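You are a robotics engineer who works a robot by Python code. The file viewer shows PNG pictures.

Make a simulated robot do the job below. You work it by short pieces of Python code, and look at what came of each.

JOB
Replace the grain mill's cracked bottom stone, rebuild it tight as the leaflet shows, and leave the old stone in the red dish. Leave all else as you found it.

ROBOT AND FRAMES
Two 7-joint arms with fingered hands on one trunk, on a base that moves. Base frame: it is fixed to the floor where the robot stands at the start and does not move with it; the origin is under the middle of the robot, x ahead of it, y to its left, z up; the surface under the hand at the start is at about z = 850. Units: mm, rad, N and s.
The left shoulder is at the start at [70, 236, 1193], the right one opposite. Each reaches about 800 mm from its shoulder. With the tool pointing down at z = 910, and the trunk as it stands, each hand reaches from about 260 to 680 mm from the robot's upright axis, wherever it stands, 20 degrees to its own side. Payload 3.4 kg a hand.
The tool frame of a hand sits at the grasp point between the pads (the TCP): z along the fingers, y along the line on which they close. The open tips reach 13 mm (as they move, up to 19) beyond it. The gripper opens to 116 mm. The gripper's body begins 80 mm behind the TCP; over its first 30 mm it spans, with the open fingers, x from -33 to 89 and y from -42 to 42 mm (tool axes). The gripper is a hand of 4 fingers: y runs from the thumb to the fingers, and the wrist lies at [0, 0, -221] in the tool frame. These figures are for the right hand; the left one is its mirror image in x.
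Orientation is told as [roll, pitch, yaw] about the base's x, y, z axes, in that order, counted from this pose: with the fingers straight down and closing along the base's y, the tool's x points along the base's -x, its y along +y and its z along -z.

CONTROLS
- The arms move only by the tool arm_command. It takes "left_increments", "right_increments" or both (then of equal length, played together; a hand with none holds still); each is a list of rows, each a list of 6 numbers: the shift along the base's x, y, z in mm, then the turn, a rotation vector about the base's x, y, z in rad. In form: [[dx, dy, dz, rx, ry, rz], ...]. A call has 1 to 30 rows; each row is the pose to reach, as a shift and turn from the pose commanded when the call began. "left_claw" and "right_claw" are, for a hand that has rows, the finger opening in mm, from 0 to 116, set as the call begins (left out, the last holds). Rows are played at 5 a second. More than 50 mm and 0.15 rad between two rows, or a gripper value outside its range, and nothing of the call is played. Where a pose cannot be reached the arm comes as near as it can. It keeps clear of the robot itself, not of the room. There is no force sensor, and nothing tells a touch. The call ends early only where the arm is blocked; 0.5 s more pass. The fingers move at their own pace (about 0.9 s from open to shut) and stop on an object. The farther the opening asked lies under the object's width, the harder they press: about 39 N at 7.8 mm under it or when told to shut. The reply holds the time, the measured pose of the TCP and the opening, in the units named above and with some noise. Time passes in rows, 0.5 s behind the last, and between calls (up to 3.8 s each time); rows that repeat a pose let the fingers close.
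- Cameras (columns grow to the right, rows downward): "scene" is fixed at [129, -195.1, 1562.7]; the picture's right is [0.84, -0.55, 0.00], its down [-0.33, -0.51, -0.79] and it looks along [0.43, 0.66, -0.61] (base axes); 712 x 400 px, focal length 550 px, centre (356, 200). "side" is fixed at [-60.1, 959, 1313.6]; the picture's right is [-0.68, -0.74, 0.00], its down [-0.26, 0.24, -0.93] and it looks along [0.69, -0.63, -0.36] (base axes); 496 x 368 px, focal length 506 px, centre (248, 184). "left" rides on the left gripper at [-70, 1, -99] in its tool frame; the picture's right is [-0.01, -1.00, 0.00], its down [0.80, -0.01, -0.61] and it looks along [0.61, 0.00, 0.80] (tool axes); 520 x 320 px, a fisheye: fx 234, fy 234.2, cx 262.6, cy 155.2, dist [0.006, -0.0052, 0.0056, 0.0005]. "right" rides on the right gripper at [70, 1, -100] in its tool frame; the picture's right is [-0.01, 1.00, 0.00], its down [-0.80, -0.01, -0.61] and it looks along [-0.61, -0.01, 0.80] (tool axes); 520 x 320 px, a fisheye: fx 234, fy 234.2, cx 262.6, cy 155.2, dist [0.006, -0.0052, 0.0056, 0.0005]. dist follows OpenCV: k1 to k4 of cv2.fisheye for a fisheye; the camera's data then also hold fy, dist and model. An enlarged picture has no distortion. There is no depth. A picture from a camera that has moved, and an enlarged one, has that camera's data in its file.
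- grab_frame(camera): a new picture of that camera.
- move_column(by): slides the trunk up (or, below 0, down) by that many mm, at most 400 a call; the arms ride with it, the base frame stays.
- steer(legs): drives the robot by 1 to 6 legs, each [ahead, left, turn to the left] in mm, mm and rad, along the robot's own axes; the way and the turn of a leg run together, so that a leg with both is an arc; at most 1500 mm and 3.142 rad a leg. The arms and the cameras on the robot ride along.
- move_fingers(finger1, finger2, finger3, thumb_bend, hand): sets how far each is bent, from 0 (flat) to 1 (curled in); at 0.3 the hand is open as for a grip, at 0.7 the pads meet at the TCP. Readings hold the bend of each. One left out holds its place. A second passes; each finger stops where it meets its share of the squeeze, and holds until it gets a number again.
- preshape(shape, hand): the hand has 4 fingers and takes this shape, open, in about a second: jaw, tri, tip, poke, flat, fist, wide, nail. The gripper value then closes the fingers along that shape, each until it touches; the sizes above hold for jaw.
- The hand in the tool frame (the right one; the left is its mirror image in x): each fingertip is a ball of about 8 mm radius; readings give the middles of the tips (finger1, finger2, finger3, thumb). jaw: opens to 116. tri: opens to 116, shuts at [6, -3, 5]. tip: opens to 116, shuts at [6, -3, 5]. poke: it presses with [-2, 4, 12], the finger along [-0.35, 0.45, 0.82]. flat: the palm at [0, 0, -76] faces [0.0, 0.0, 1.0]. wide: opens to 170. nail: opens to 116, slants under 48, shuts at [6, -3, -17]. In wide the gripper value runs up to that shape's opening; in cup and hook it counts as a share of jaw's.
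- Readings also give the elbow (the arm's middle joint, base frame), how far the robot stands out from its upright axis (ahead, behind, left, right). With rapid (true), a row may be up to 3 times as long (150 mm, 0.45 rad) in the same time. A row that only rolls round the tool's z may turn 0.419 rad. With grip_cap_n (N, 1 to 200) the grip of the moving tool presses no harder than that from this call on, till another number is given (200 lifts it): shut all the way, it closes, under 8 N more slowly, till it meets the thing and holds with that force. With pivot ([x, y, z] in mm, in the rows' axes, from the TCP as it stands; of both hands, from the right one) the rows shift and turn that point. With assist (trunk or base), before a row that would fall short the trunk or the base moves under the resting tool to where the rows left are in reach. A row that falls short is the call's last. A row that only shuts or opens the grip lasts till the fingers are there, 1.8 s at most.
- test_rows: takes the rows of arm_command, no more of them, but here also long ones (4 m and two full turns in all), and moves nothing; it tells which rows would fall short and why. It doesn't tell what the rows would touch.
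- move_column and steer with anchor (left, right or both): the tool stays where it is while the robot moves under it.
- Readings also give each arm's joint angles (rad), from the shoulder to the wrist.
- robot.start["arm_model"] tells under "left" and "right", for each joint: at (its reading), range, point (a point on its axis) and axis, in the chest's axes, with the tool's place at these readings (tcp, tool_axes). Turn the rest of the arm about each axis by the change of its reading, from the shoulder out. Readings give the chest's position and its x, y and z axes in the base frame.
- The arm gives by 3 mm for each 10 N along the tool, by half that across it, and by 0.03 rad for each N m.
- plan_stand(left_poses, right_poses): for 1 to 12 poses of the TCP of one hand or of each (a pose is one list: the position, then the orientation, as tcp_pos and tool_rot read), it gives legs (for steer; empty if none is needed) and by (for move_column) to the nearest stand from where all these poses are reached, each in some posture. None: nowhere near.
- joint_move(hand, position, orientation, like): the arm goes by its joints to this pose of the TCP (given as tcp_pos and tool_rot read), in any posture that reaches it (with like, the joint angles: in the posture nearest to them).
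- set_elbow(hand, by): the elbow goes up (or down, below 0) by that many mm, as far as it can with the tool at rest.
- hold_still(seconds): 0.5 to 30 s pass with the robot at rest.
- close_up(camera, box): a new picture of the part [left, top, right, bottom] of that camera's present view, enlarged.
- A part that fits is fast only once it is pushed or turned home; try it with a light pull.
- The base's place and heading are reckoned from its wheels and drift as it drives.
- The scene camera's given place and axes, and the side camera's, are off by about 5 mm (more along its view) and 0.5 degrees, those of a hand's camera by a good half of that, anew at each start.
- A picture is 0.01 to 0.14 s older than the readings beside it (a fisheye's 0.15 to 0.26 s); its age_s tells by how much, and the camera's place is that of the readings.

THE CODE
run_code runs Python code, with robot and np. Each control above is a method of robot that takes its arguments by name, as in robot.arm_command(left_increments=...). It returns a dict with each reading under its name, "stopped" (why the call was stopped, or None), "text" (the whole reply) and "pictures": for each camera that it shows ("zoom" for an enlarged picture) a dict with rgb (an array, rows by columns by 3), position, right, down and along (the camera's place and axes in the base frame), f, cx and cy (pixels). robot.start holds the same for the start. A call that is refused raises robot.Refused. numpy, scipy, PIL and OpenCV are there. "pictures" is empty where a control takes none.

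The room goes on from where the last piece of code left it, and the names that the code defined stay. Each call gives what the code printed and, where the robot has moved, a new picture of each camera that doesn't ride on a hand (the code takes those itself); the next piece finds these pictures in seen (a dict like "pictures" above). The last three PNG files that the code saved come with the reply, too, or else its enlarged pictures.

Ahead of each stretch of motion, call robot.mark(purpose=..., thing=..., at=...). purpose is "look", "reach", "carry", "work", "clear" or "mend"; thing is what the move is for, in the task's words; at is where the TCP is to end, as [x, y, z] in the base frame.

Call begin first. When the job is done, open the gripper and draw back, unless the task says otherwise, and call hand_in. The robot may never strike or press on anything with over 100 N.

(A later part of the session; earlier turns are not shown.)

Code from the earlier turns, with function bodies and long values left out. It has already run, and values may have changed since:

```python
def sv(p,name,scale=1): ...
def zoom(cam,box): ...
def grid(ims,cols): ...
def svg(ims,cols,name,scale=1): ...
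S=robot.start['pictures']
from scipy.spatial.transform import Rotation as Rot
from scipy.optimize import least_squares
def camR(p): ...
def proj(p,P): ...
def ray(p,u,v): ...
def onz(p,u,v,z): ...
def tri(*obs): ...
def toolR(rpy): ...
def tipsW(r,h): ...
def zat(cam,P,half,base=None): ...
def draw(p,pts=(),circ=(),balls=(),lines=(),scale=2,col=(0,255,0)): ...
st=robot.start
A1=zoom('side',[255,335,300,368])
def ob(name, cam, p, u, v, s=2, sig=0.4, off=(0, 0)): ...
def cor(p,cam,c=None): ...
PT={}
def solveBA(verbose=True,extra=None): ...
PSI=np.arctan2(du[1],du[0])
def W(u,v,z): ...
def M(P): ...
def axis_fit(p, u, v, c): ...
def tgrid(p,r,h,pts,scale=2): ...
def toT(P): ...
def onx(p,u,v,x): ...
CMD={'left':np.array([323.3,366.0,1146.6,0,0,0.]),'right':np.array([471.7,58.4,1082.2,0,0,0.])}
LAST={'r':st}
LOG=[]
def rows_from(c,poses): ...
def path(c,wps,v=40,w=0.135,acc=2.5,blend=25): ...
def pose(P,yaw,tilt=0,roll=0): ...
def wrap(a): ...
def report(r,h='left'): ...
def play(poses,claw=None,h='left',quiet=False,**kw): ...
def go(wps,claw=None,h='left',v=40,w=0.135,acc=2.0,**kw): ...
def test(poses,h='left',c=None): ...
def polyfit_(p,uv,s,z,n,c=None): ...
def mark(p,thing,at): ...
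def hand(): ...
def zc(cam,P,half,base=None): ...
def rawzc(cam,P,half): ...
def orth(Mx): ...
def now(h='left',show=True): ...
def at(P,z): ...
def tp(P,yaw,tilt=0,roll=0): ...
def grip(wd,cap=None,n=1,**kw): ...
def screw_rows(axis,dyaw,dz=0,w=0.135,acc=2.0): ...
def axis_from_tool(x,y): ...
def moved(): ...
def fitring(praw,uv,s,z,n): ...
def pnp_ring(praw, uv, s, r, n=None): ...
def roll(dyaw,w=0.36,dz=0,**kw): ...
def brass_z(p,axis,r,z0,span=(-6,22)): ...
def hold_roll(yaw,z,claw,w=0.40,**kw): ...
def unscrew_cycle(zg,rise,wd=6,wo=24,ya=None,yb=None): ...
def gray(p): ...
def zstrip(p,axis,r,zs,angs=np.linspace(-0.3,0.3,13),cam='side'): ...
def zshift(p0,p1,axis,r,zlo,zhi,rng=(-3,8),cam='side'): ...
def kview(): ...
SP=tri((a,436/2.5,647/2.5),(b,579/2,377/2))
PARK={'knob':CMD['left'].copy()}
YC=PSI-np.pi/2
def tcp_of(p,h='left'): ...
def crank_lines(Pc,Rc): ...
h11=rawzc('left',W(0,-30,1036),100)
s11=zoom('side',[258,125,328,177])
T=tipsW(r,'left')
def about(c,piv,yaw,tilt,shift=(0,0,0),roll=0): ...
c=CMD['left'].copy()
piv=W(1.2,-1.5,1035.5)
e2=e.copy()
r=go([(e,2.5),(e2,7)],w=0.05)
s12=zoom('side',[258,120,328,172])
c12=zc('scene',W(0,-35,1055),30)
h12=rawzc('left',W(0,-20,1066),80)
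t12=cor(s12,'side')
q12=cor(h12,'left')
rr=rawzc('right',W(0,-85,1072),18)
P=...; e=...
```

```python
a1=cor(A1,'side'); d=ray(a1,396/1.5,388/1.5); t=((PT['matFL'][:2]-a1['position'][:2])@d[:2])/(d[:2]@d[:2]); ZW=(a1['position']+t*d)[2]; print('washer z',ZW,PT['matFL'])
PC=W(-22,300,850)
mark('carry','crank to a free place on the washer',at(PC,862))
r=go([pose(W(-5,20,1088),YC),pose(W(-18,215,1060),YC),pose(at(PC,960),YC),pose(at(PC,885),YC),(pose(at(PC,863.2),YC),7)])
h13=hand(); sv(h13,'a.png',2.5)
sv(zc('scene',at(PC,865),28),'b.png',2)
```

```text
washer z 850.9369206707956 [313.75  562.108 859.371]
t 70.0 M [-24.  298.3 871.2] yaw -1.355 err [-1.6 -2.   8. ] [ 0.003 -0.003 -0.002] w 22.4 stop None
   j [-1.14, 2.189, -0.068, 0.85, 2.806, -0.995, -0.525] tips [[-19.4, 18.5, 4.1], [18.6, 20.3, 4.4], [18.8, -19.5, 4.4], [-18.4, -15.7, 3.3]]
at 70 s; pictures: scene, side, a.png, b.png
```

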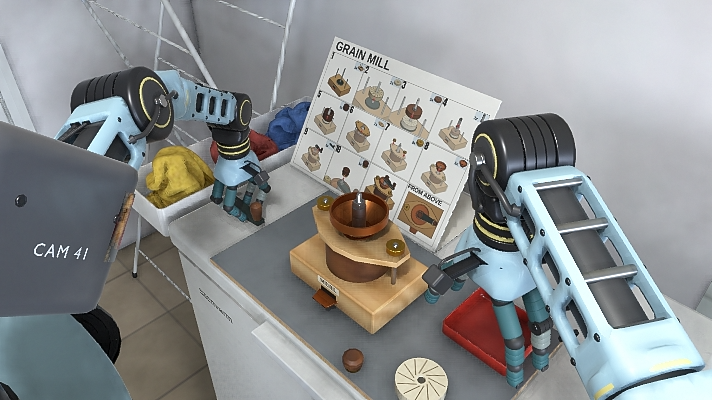

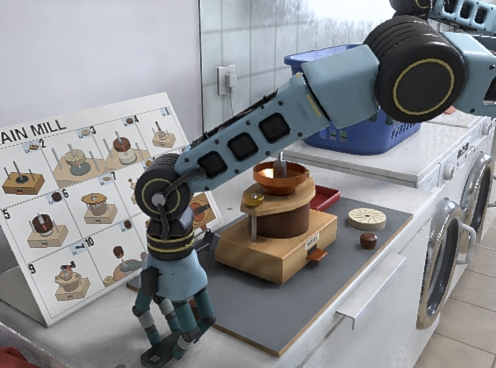

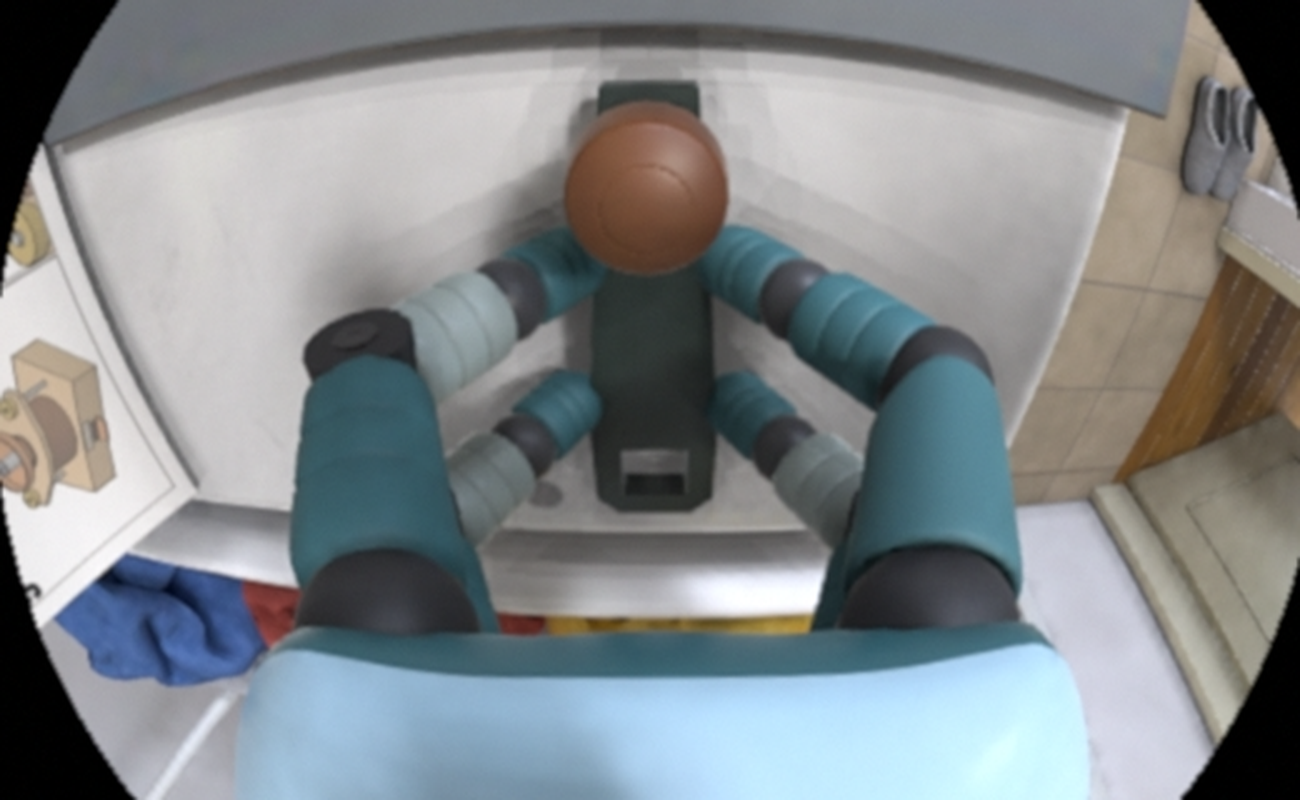

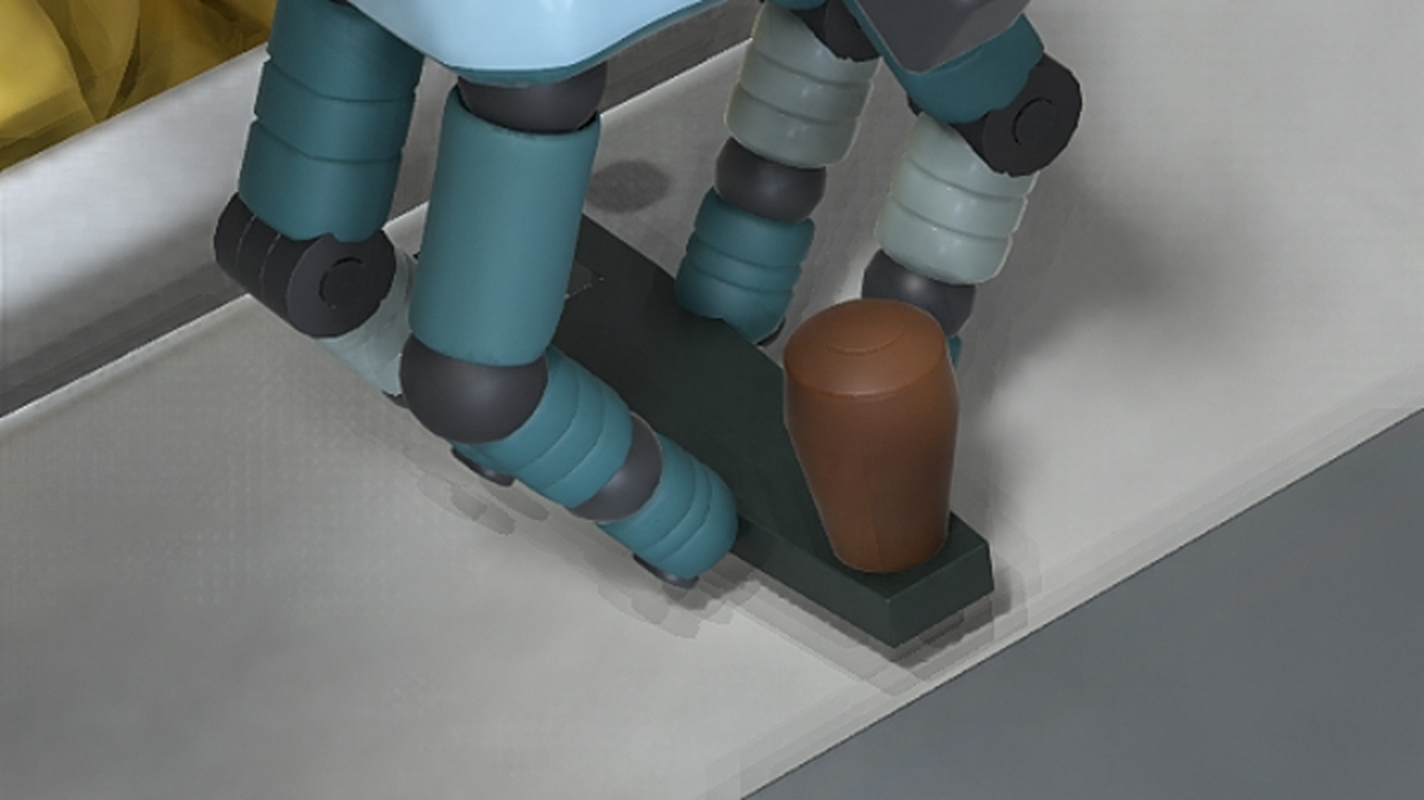

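```python
print(r['text'])
s13=zc('side',W(-22,310,868),28); sv(s13,'a.png',2.5)
c13=zc('scene',at(PC,865),28)
print(M(onz(c13,892/2,647/2,860)),M(onz(c13,892/2,647/2,851)))
```

```text
clock: 70.0
left_tcp_pos: [422.2, 652.5, 871.2]
left_tool_rot: [0.003, 0.002, -1.357]
left_gripper_width: 22.4
left_shape: jaw
left_bend: [0.64, 0.62, 0.62, 0.63]
left_fingertips: [[-19.4, 18.5, 4.1], [18.6, 20.3, 4.4], [18.8, -19.5, 4.4], [-18.4, -15.7, 3.3]]
left_joint angles: [-1.14, 2.189, -0.068, 0.85, 2.806, -0.995, -0.525]
left_elbow: [222.6, 458.7, 1235.3]
left hand out of reach, approached as far as the arm can: row 16 (row 16: joint 1, 5 at its end (1 is at the shoulder); short by 7.0 mm and 0.0 rad)
right_tcp_pos: [470.7, 56.9, 1082.6]
right_tool_rot: [-0.001, 0.001, 0.0]
right_gripper_width: 115.9
right_shape: jaw
right_bend: [0.3, 0.3, 0.3, 0.3]
right_fingertips: [[18.6, 66.4, 4.4], [-18.6, 65.7, 4.7], [-18.8, -65.4, 4.5], [19.3, -66.0, 5.6]]
right_joint angles: [1.66, 0.01, -1.326, 1.225, -1.571, 1.831, 2.798]
right_elbow: [341.9, -212.2, 1225.9]
left joints allow a turn about the tool's z of: [2.618, -3.491]
trunk travel left (down, up): [-700.0, 240.0]
robot x, y, heading: [1.0, -2.0, -0.001]
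stands out: [517.0, 263.0, 703.0, 292.0]
chest position: [3.6, 2.1, 1195.6]
chest axes: [[1.0, 0.0, -0.003], [0.0, 1.0, -0.0023], [0.003, 0.0023, 1.0]]
[-32.73 244.05 860.  ] [-26.913 253.233 851.   ]
at 70 s; pictures: a.png
```

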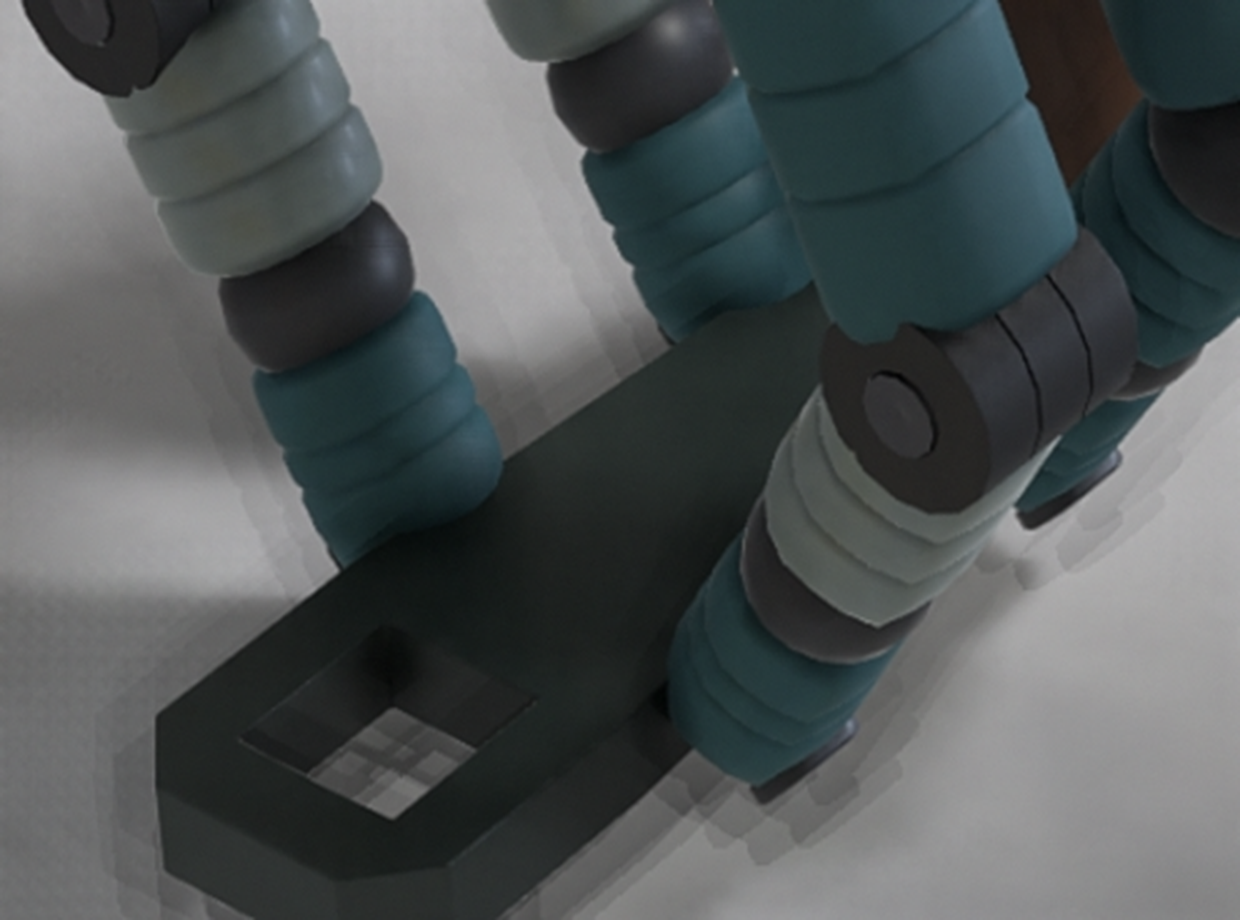

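```python
AM=st['arm_model']['left']; Q0=np.array(AM['at']); RNG=np.array(AM['range']); JP=np.array(AM['point']); JA=np.array(AM['axis']); JA/=np.linalg.norm(JA,axis=1)[:,None]
def fk(q,chest=np.array([3.6,2,1193.5])):
    Rm=np.eye(3); t=np.zeros(3); pts=[]
    for i in range(7):
        pts.append(Rm@JP[i]+t); Ri=Rot.from_rotvec(JA[i]*(q[i]-Q0[i])).as_matrix()
        t=t+Rm@(JP[i]-Ri@JP[i]); Rm=Rm@Ri
    return Rm@np.array(AM['tcp'])+t+chest,Rm@np.array(AM['tool_axes']).T,np.array(pts)+chest
print(fk(np.array(r['left_joint angles']))[0],r['left_tcp_pos'])
def ik(p,q0,ez,dz=0):
    Rt=toolR(p[3:]); ch=np.array([3.6,2,1193.5+dz])
    def f(q):
        P,Rm,pts=fk(q,ch); return np.r_[P-p[:3],200*Rot.from_matrix(Rm@Rt.T).as_rotvec(),0.05*(pts[3][2]-ez)]
    s=least_squares(f,q0); P,Rm,pts=fk(s.x,ch)
    return s.x.round(2),pts[3].round(0),round(float(np.linalg.norm(s.fun[:6])),1),round(float(np.min(np.minimum(s.x-RNG[:,0],RNG[:,1]-s.x))),2)
for ez in (1235,1200,1170,1140,1100): print(ez,ik(pose(at(PC,862),YC),np.array(r['left_joint angles']),ez))
def cmd_probe(h='left'):
    import re
    out=[]
    for k in range(5):
        t=robot.test_rows(**{h+'_increments':[[k*0.2,k*0.2,k*0.2,0,0,0]]})['text']
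        a=np.array(eval(re.search(r'\(base frame\): (\[\[.*?\]\])',t).group(1))); out.append(a.mean(0)-k*0.2)
    print(t)
    return np.mean(out,0)
m=cmd_probe(); print(m, tipsW(r,'left').mean(0), CMD['left'])
```

```text
[420.748 650.682 872.96 ] [422.2, 652.5, 871.2]
1235 (array([-1.28,  2.29, -0.22,  0.75,  3.14, -1.02, -0.65]), array([ 247.,  445., 1219.]), 0.1, -0.28)
1200 (array([-1.34,  2.03,  0.49,  0.74,  2.35, -1.11, -0.4 ]), array([ 206.,  475., 1200.]), 0.0, -0.19)
1170 (array([-1.71,  1.91,  1.28,  0.74,  1.86, -1.25, -0.31]), array([ 186.,  485., 1170.]), 0.0, -0.56)
1140 (array([-2.16,  1.93,  2.07,  0.74,  1.48, -1.39, -0.3 ]), array([ 178.,  484., 1140.]), 0.0, -1.01)
1100 (array([-2.47,  2.09,  2.87,  0.74,  0.96, -1.57, -0.36]), array([ 182.,  469., 1100.]), 0.0, -1.31)
every row is in reach
left fingertips at the last pose, as now bent (base frame): [[444.0, 637.0, 868.0], [438.0, 675.0, 868.0], [399.0, 666.0, 868.0], [411.0, 630.0, 868.0]]
[421.95 651.45 867.1 ] [423.111 652.604 867.153] [423.752 654.541 863.2     0.      0.     -1.355]
at 70 s; pictures: scene, side
```

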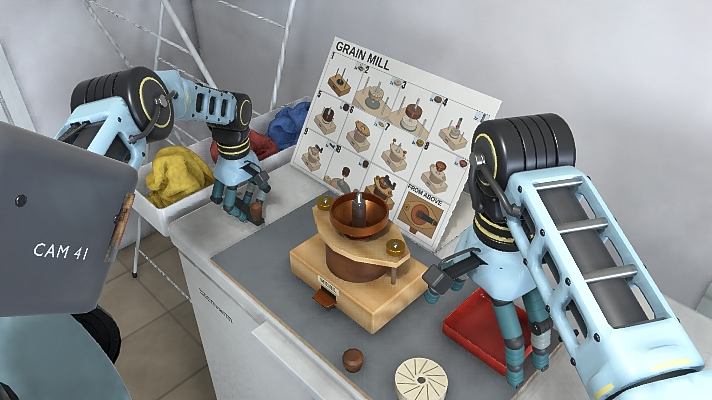

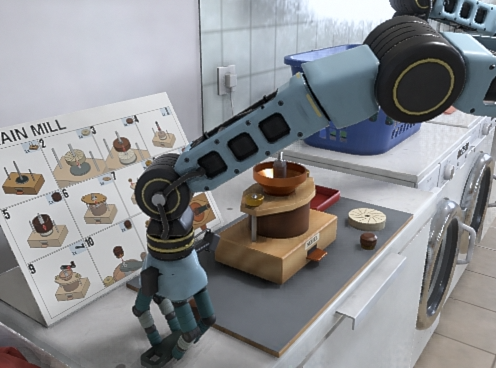

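```python
def best_ik(p,q0,dz=0):
    Rt=toolR(p[3:]); ch=np.array([3.6,2,1193.5+dz])
    def f(q):
        P,Rm,pts=fk(q,ch); m=np.minimum(q-RNG[:,0],RNG[:,1]-q)
        return np.r_[P-p[:3],200*Rot.from_matrix(Rm@Rt.T).as_rotvec(),0.5*np.exp(-3*m[:6])]
    s=least_squares(f,q0); P,Rm,pts=fk(s.x,ch); m=np.minimum(s.x-RNG[:,0],RNG[:,1]-s.x)
    return s.x.round(2),pts[3].round(0),round(float(np.linalg.norm(s.fun[:6])),1),round(float(m[:6].min()),2)
qm=np.array([-0.8,2.3,0.7,1.5,2.0,-1.4,0.7])
PP={'crank':pose(at(PC,862),YC),'hopper':pose(W(-97,303,895),YC),'plateE':pose(W(-50,-392,863),PSI-np.pi),'mill high':pose(W(0,0,1135),YC),'nutA':pose(W(-125,135,873),PSI),
 'tilt mill low':pose(W(-14,0,946),PSI,1.05),'tilt mill hi':pose(W(-14,0,1100),PSI,1.05),'tilt A':pose(W(-60,180,886),PSI,1.05),'tilt stone':pose(W(-99,-210,886),PSI,1.05),'tilt dish':pose(W(50,-230,890),PSI,1.05)}
for n,p in PP.items():
    for dz in (0,-60,-110):
        q=qm.copy(); q[6]=2.0+p[5]
        print(n,dz,best_ik(p,q,dz))
```

```text
crank 0 (array([ 1.24,  1.24, -1.54,  0.74,  1.7 , -1.31, -0.3 ]), array([ 181.,  485., 1158.]), 0.0, 0.7)
crank -60 (array([ 1.48,  1.31, -1.66,  0.85,  1.67, -1.43, -0.25]), array([ 168.,  493., 1124.]), 0.0, 0.58)
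crank -110 (array([ 1.7 ,  1.33, -1.77,  0.87,  1.64, -1.54, -0.24]), array([ 164.,  495., 1091.]), 0.0, 0.47)
hopper 0 (array([-0.46,  1.39,  0.41,  1.27,  1.44, -1.47, -0.15]), array([  78.,  507., 1150.]), 0.0, 0.53)
hopper -60 (array([-0.55,  1.41,  0.66,  1.31,  1.41, -1.64, -0.14]), array([  76.,  509., 1099.]), 0.0, 0.36)
hopper -110 (array([-0.59,  1.45,  0.82,  1.31,  1.41, -1.76, -0.14]), array([  80.,  510., 1063.]), 0.0, 0.24)
plateE 0 (array([-1.64,  3.23,  1.24,  0.82,  1.75, -1.28, -0.46]), array([ 339.,  184., 1166.]), 0.4, -0.67)
plateE -60 (array([-1.54,  3.19,  1.32,  0.91,  1.75, -1.39, -0.42]), array([ 343.,  196., 1135.]), 0.3, -0.62)
plateE -110 (array([-1.47,  3.17,  1.39,  0.93,  1.76, -1.48, -0.42]), array([ 343.,  201., 1106.]), 0.2, -0.6)
mill high 0 (array([-0.71,  2.29,  0.77,  1.36,  2.1 , -1.61,  0.51]), array([ 212.,  429., 1329.]), 0.0, 0.28)
mill high -60 (array([-0.67,  2.36,  0.82,  1.2 ,  2.14, -1.75,  0.45]), array([ 216.,  413., 1287.]), 0.0, 0.2)
mill high -110 (array([-0.66,  2.46,  0.84,  1.01,  2.17, -1.87,  0.39]), array([ 224.,  391., 1251.]), 0.0, 0.1)
nutA 0 (array([-0.57,  1.28,  0.43,  1.89,  1.29, -1.5 ,  1.98]), array([  56.,  501., 1123.]), 0.0, 0.5)
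nutA -60 (array([-0.64,  1.3 ,  0.66,  1.94,  1.37, -1.65,  1.99]), array([  56.,  505., 1076.]), 0.0, 0.36)
nutA -110 (array([-0.69,  1.35,  0.83,  1.95,  1.46, -1.76,  2.  ]), array([  60.,  508., 1041.]), 0.0, 0.25)
tilt mill low 0 (array([ 0.46,  1.55, -0.98,  2.31,  0.01, -0.94,  3.23]), array([  98.,  509., 1175.]), 0.0, 0.21)
tilt mill low -60 (array([-0.3 ,  0.87,  0.2 ,  2.4 ,  0.27, -1.14,  2.35]), array([ 48., 450., 963.]), 0.0, 0.11)
tilt mill low -110 (array([-0.28,  1.11,  0.29,  2.44,  0.45, -1.21,  2.48]), array([ 66., 485., 966.]), 0.0, 0.07)
tilt mill hi 0 (array([-0.25,  1.26,  0.4 ,  2.44,  0.63, -1.26,  2.54]), array([  79.,  500., 1118.]), 0.0, 0.07)
tilt mill hi -60 (array([-0.17,  1.43,  0.52,  2.4 ,  0.86, -1.31,  2.56]), array([  91.,  509., 1105.]), 0.0, 0.11)
tilt mill hi -110 (array([ 0.48,  1.72, -0.04,  2.33,  1.1 , -1.2 ,  2.63]), array([  78.,  507., 1133.]), 0.0, 0.18)
tilt A 0 (array([-0.49,  0.27,  0.75,  2.02,  0.89, -0.79,  1.16]), array([-32., 328., 956.]), 0.0, 0.49)
tilt A -60 (array([-0.44,  0.3 ,  0.84,  2.15,  0.87, -0.97,  1.26]), array([-21., 338., 896.]), 0.0, 0.36)
tilt A -110 (array([-0.4 ,  0.37,  0.91,  2.22,  0.88, -1.12,  1.35]), array([ -9., 357., 850.]), 0.0, 0.29)
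tilt stone 0 (array([-1.43,  2.82,  0.69,  2.21,  0.34, -1.62,  4.08]), array([ 336.,  305., 1210.]), 0.0, -0.28)
tilt stone -60 (array([-1.29,  2.72,  0.78,  2.34,  0.45, -1.63,  3.97]), array([ 324.,  330., 1188.]), 0.0, -0.15)
tilt stone -110 (array([-1.16,  2.64,  0.88,  2.43,  0.57, -1.63,  3.88]), array([ 308.,  348., 1167.]), 0.0, -0.07)
tilt dish 0 (array([-1.4 ,  2.81,  0.72,  1.73,  0.41, -1.17,  3.86]), array([ 335.,  308., 1217.]), 0.0, -0.25)
tilt dish -60 (array([-1.28,  2.72,  0.8 ,  1.85,  0.5 , -1.19,  3.73]), array([ 323.,  330., 1189.]), 0.0, -0.15)
tilt dish -110 (array([-1.19,  2.65,  0.87,  1.91,  0.59, -1.21,  3.62]), array([ 311.,  346., 1162.]), 0.0, -0.09)
at 70 s; pictures: none, as the robot has not moved
```

```python
CMD['left'][:3]=[422.3,652.3,871.3]
for u in (-30,-36,-42):
    test([pose(W(u,299,870),YC),pose(W(u,299,861),YC)])
```

```text
every row is in reach
left fingertips at the last pose, as now bent (base frame): [[437.0, 636.0, 857.0], [431.0, 674.0, 857.0], [392.0, 665.0, 857.0], [404.0, 629.0, 857.0]]
every row is in reach
left fingertips at the last pose, as now bent (base frame): [[431.0, 635.0, 857.0], [425.0, 673.0, 857.0], [386.0, 664.0, 857.0], [398.0, 628.0, 857.0]]
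every row is in reach
left fingertips at the last pose, as now bent (base frame): [[425.0, 634.0, 857.0], [419.0, 671.0, 857.0], [380.0, 663.0, 857.0], [392.0, 626.0, 857.0]]
at 70 s; pictures: scene, side
```

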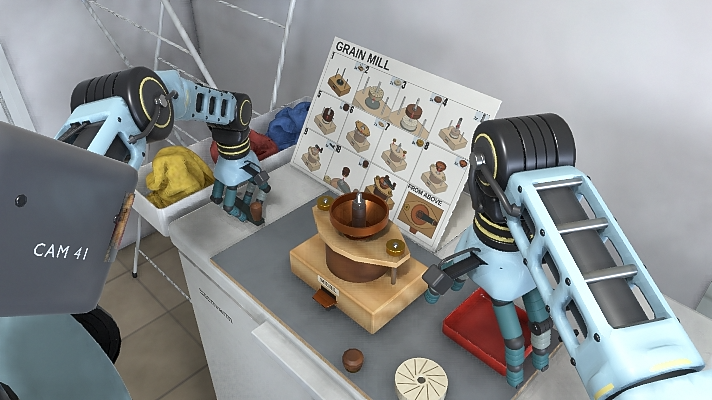

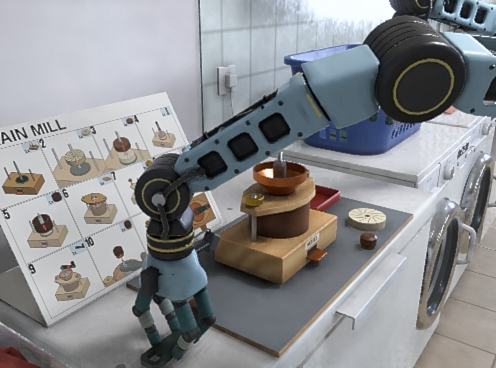

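```python
def play(poses,claw=None,h='left',quiet=False,**kw):
    poses=[np.array(p,float) for p in poses]; r=None
    for i in range(0,len(poses),30):
        ch=poses[i:i+30]; a={h+'_increments':rows_from(CMD[h],ch)}
        if claw is not None and i==0: a[h+'_claw']=float(claw)
        r=robot.arm_command(**a,**kw); CMD[h]=ch[-1].copy(); LAST['r']=r; LOG.append((CMD[h].copy(),h,{k:v for k,v in r.items() if k!='pictures'}))
        if r['stopped'] or 'out of reach' in r['text'] or 'short by' in r['text']:
            print('STOPPED',r['text']); report(r,h); raise RuntimeError('stopped')
    if not quiet: report(r,h)
    return r
def ok(poses,h='left'):
    # test a long path by a thinned set of its rows
    poses=list(poses); idx=np.unique(np.linspace(0,len(poses)-1,min(28,len(poses))).round().astype(int))
    t=robot.test_rows(**{h+'_increments':rows_from(CMD[h],[poses[i] for i in idx])})['text']
    if 'every row is in reach' not in t: print(t); return False
    return True
def go(wps,claw=None,h='left',v=40,w=0.135,acc=2.0,check=True,**kw):
    p=path(CMD[h],wps,v,w,acc)
    if check and not ok(p,h): raise RuntimeError('not in reach; nothing moved')
    return play(p,claw,h,**kw)
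PC=W(-38,300,851)
mark('carry','crank to a free place on the washer',at(PC,862))
r=go([(pose(at(PC,869),YC),10),(pose(at(PC,862.3),YC),4)])
sv(zc('scene',at(PC,865),28),'b.png',2); sv(zc('side',W(-38,310,862),28),'a.png',2)
```

```text
t 71.6 M [-38.9 299.4 863.6] yaw -1.355 err [-0.7 -0.8  1.3] [ 0.002 -0.001 -0.002] w 22.4 stop None
   j [-1.045, 2.1, -0.014, 0.946, 2.609, -0.972, -0.449] tips [[-19.4, 18.5, 4.1], [18.6, 20.3, 4.4], [18.8, -19.5, 4.4], [-18.4, -15.7, 3.3]]
at 72 s; pictures: scene, side, b.png, a.png
```

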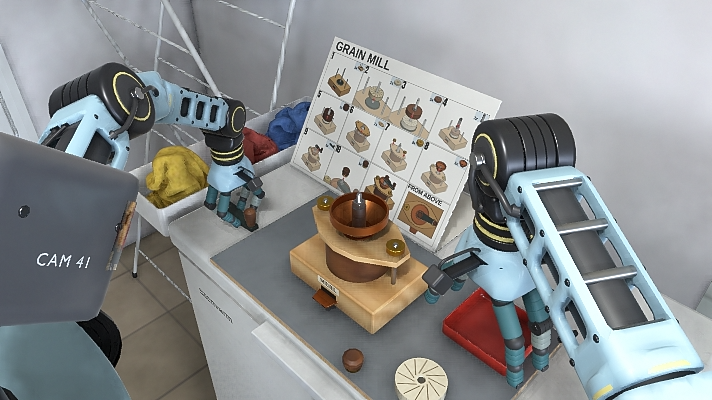

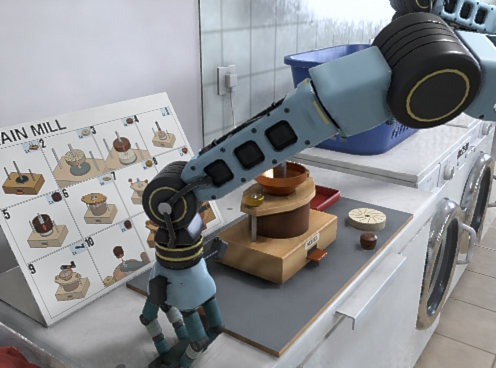

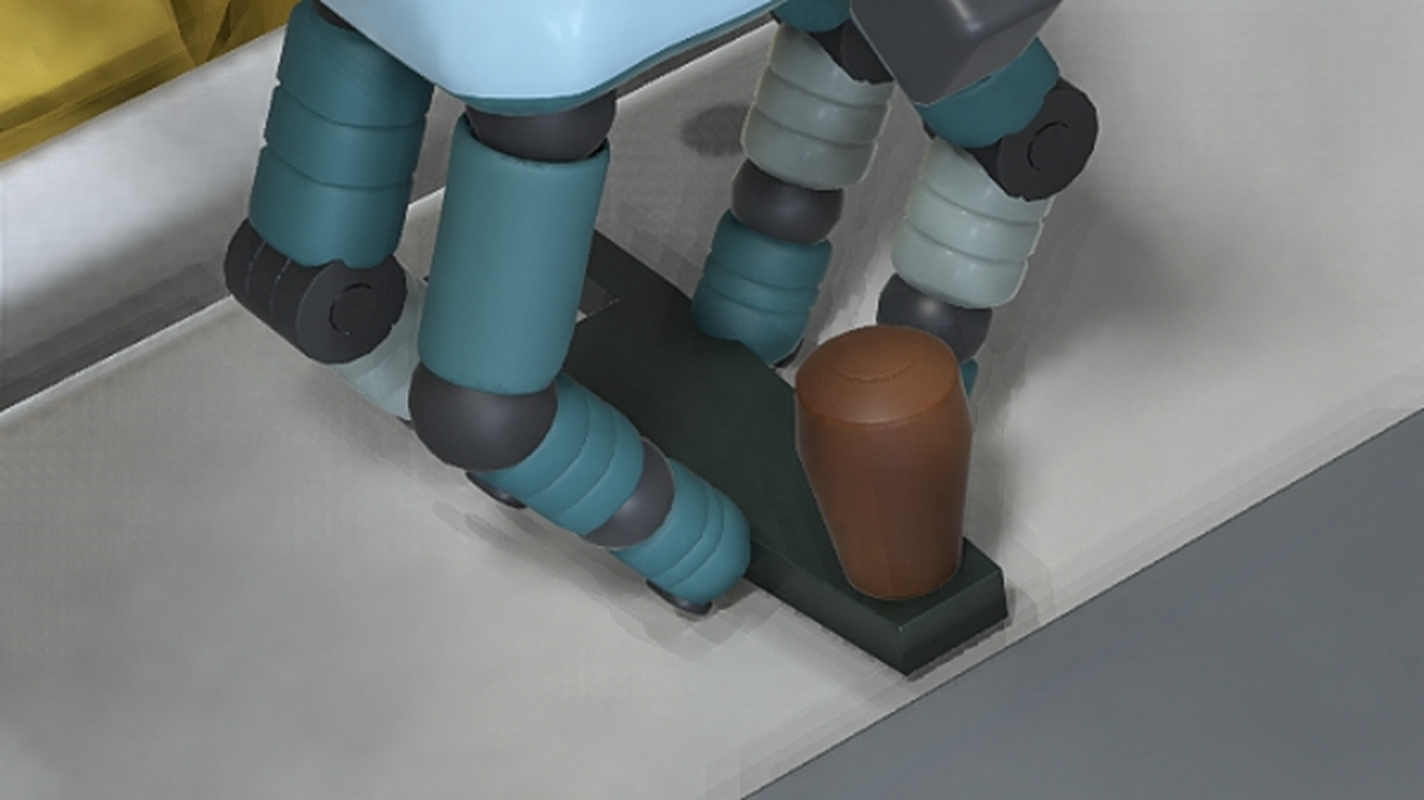

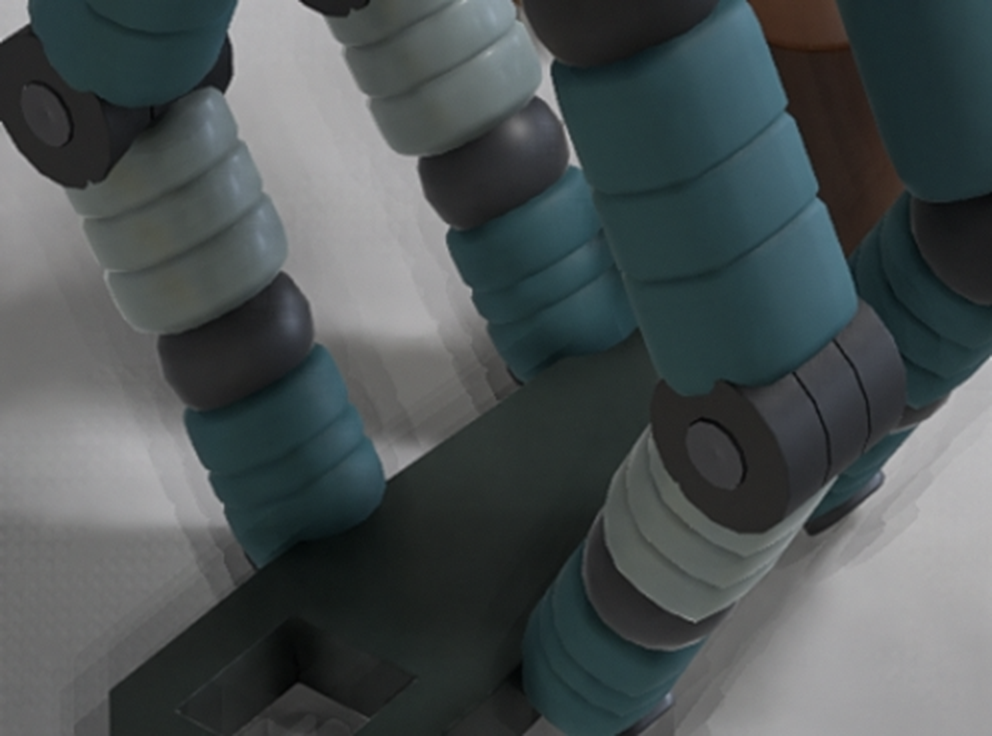

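```python
PARK['crank']=CMD['left'].copy()
mark('clear','let go of the crank',at(PC,930))
play([CMD['left']],claw=42,quiet=True)
mark('reach','hopper',W(0,0,1022))
r=go([pose(at(PC,935),YC),pose(W(-15,150,1070),YC),pose(W(0.5,0.5,1085),YC),pose(W(0.5,0.5,1050),YC),(pose(W(0.5,0.5,1021.5),YC),14)],claw=110)
now()
hc=[(W(-0.5,-0.5,1022),47),(W(-0.5,-0.5,1009),47)]
h14=rawzc('left',W(0,0,1020),130); sv({'rgb':draw(cor(h14,'left'),circ=hc,pts=[SP[0]],scale=2.5)},'a.png')
s14=zoom('side',[240,140,330,205]); T=tipsW(r,'left'); sv({'rgb':draw(cor(s14,'side'),circ=hc,balls=[(t,8) for t in T],scale=2.5)},'b.png')
print([M(t).round(1) for t in T])
```

```text
t 77.5 M [   0.4    1.1 1020.4] yaw -1.355 err [-0.2  0.5 -1.1] [ 0.002 -0.003 -0.002] w 109.5 stop None
   j [-0.703, 2.34, 0.442, 1.531, 2.18, -1.23, 0.503] tips [[-18.5, 62.6, 5.2], [19.5, 63.1, 3.7], [19.2, -63.0, 5.0], [-19.1, -62.4, 4.9]]
now M [  -1.3    0.7 1021.1] err [-1.8 -0.2 -0.4] [ 0.002 -0.003 -0.003]
[array([  63. ,  -17.5, 1015.4]), array([  63.5,   20.5, 1016.9]), array([ -62.6,   20.4, 1015.2]), array([ -62. ,  -17.9, 1015.3])]
at 78 s; pictures: scene, side, a.png, b.png
```

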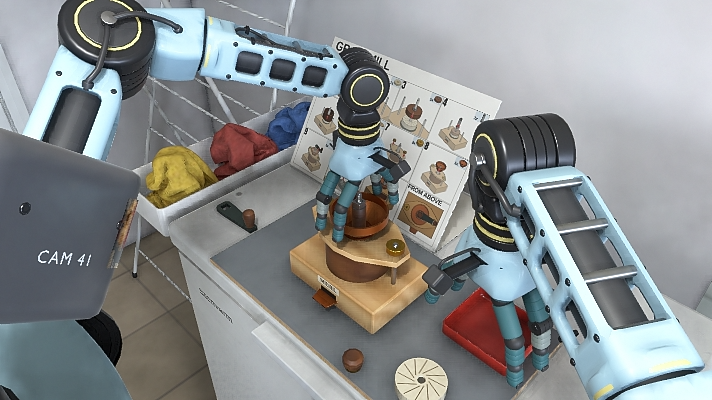

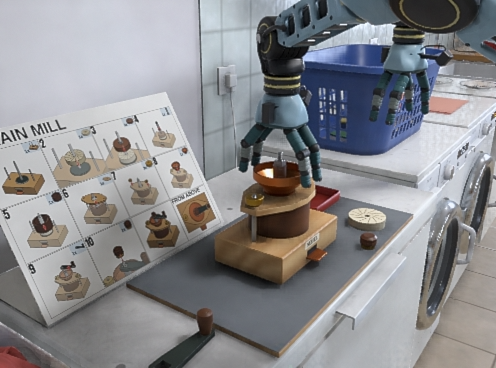

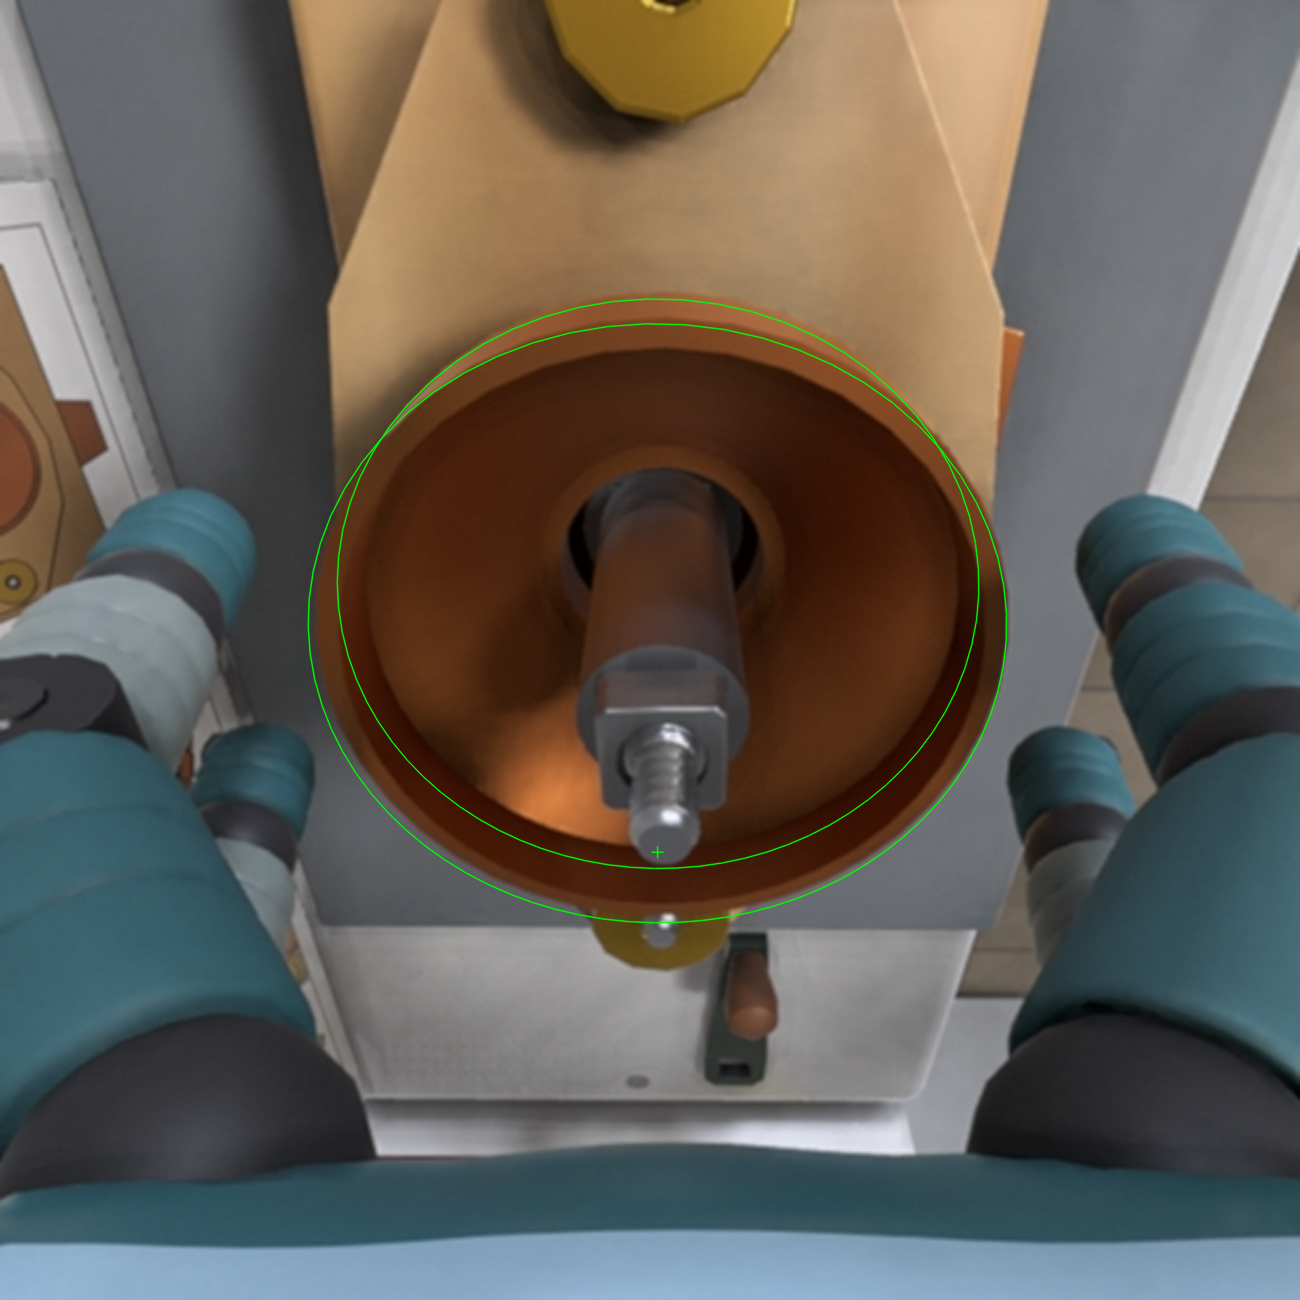

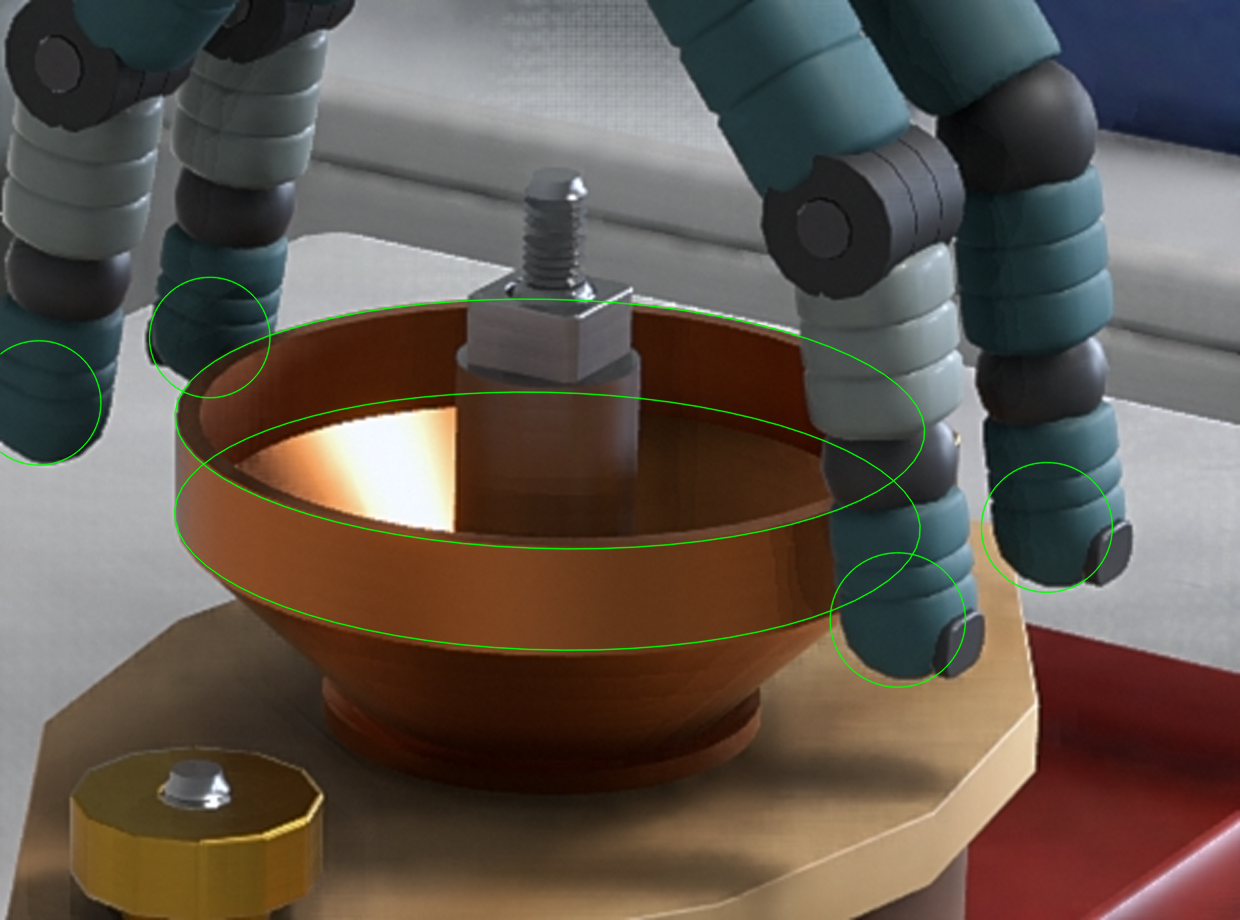

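```python
r=grip(0,cap=18)
HOP_GRIP=CMD['left'].copy()
mark('carry','hopper off the mill',W(0,0,1115))
c=CMD['left'].copy(); c[2]+=12
r=go([c],v=4)
sv(zoom('side',[240,135,330,205]),'b.png',2.5)
```

```text
t 79.4 M [  -0.2    0.1 1020.9] yaw -1.355 err [-0.5 -0.6 -0.6] [ 0.002 -0.003 -0.002] w 78.3 stop None
   j [-0.702, 2.339, 0.44, 1.531, 2.178, -1.23, 0.503] tips [[-18.9, 46.5, 5.3], [19.7, 45.6, 5.2], [19.3, -47.5, 5.7], [-18.9, -49.1, 3.9]]
t 81.0 M [  -0.2   -0.  1032.8] yaw -1.355 err [-0.5 -0.7 -0.7] [ 0.002 -0.003 -0.002] w 78.2 stop None
   j [-0.679, 2.34, 0.447, 1.525, 2.187, -1.262, 0.499] tips [[-18.9, 46.5, 5.3], [19.7, 45.6, 5.2], [19.3, -47.5, 5.7], [-18.9, -49.1, 3.9]]
at 81 s; pictures: scene, side, b.png
```

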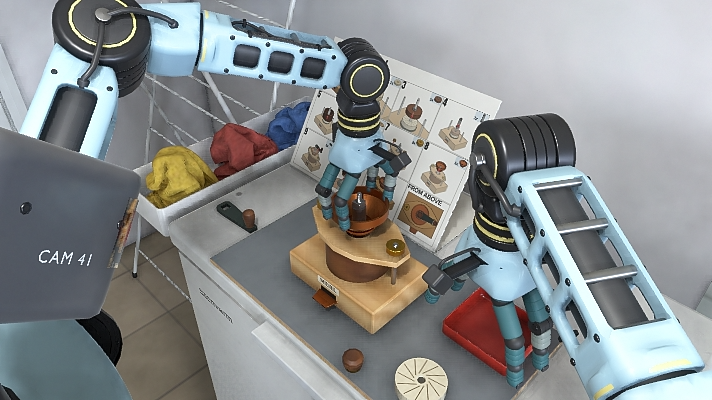

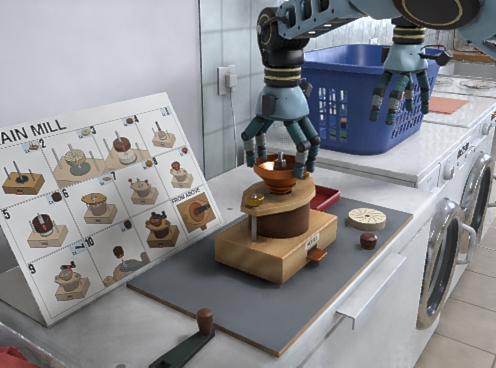

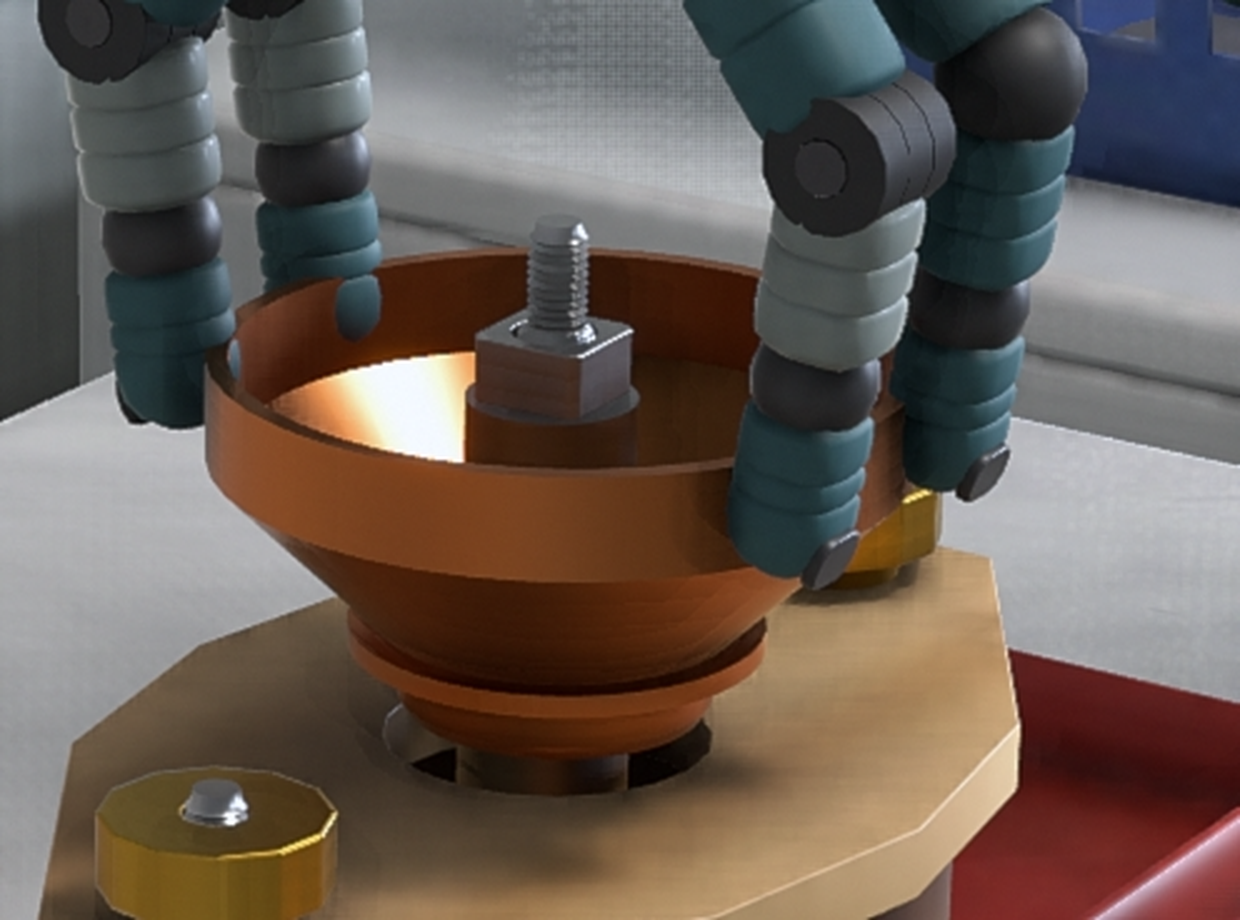

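```python
sb=cor(zoom('side',[240,135,330,205]),'side')
def front_z(p,u,v,axis,r):
    d=ray(p,u,v); o=p['position']; A=d[:2]@d[:2]; B=2*d[:2]@(o[:2]-axis[:2]); Cc=(o[:2]-axis[:2])@(o[:2]-axis[:2])-r*r
    t=(-B-np.sqrt(B*B-4*A*Cc))/(2*A); return round(float(o[2]+t*d[2]),1)
AX=W(-0.6,-0.6,0)
print(axis_fit(sb,400/2.5,696/2.5,AX),axis_fit(sb,710/2.5,700/2.5,AX),front_z(sb,555/2.5,757/2.5,AX,18.7),front_z(sb,555/2.5,718/2.5,AX,28),front_z(sb,555/2.5,476/2.5,AX,47),'plate hole',axis_fit(sb,384/2.5,732/2.5,AX),axis_fit(sb,712/2.5,742/2.5,AX))
PH=W(-104,305,851)
mark('carry','hopper to a free place on the washer',at(PH,899))
r=go([(pose(W(0.5,0.5,1128),YC),25),pose(W(-30,95,1128),YC),pose(W(-90,260,1040),YC),pose(at(PH,975),YC),pose(at(PH,922),YC),(pose(at(PH,906),YC),9)])
sv(zc('scene',at(PH,880),35),'b.png',2); sv(hand(),'a.png',2.5)
```

```text
(19.6, 987.1) (21.7, 987.7) 986.3 995.5 1035.5 plate hole (21.7, 981.9) (22.2, 981.7)
t 85.3 M [-102.8  304.8  905.8] yaw -1.355 err [ 1.2  0.1 -0.2] [ 0.002 -0.003 -0.001] w 77.8 stop None
   j [0.407, 1.728, -0.798, 1.339, 1.81, -1.229, -0.15] tips [[-18.9, 46.5, 5.3], [19.7, 45.6, 5.2], [19.3, -47.5, 5.7], [-18.9, -49.1, 3.9]]
at 85 s; pictures: scene, side, b.png, a.png
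```

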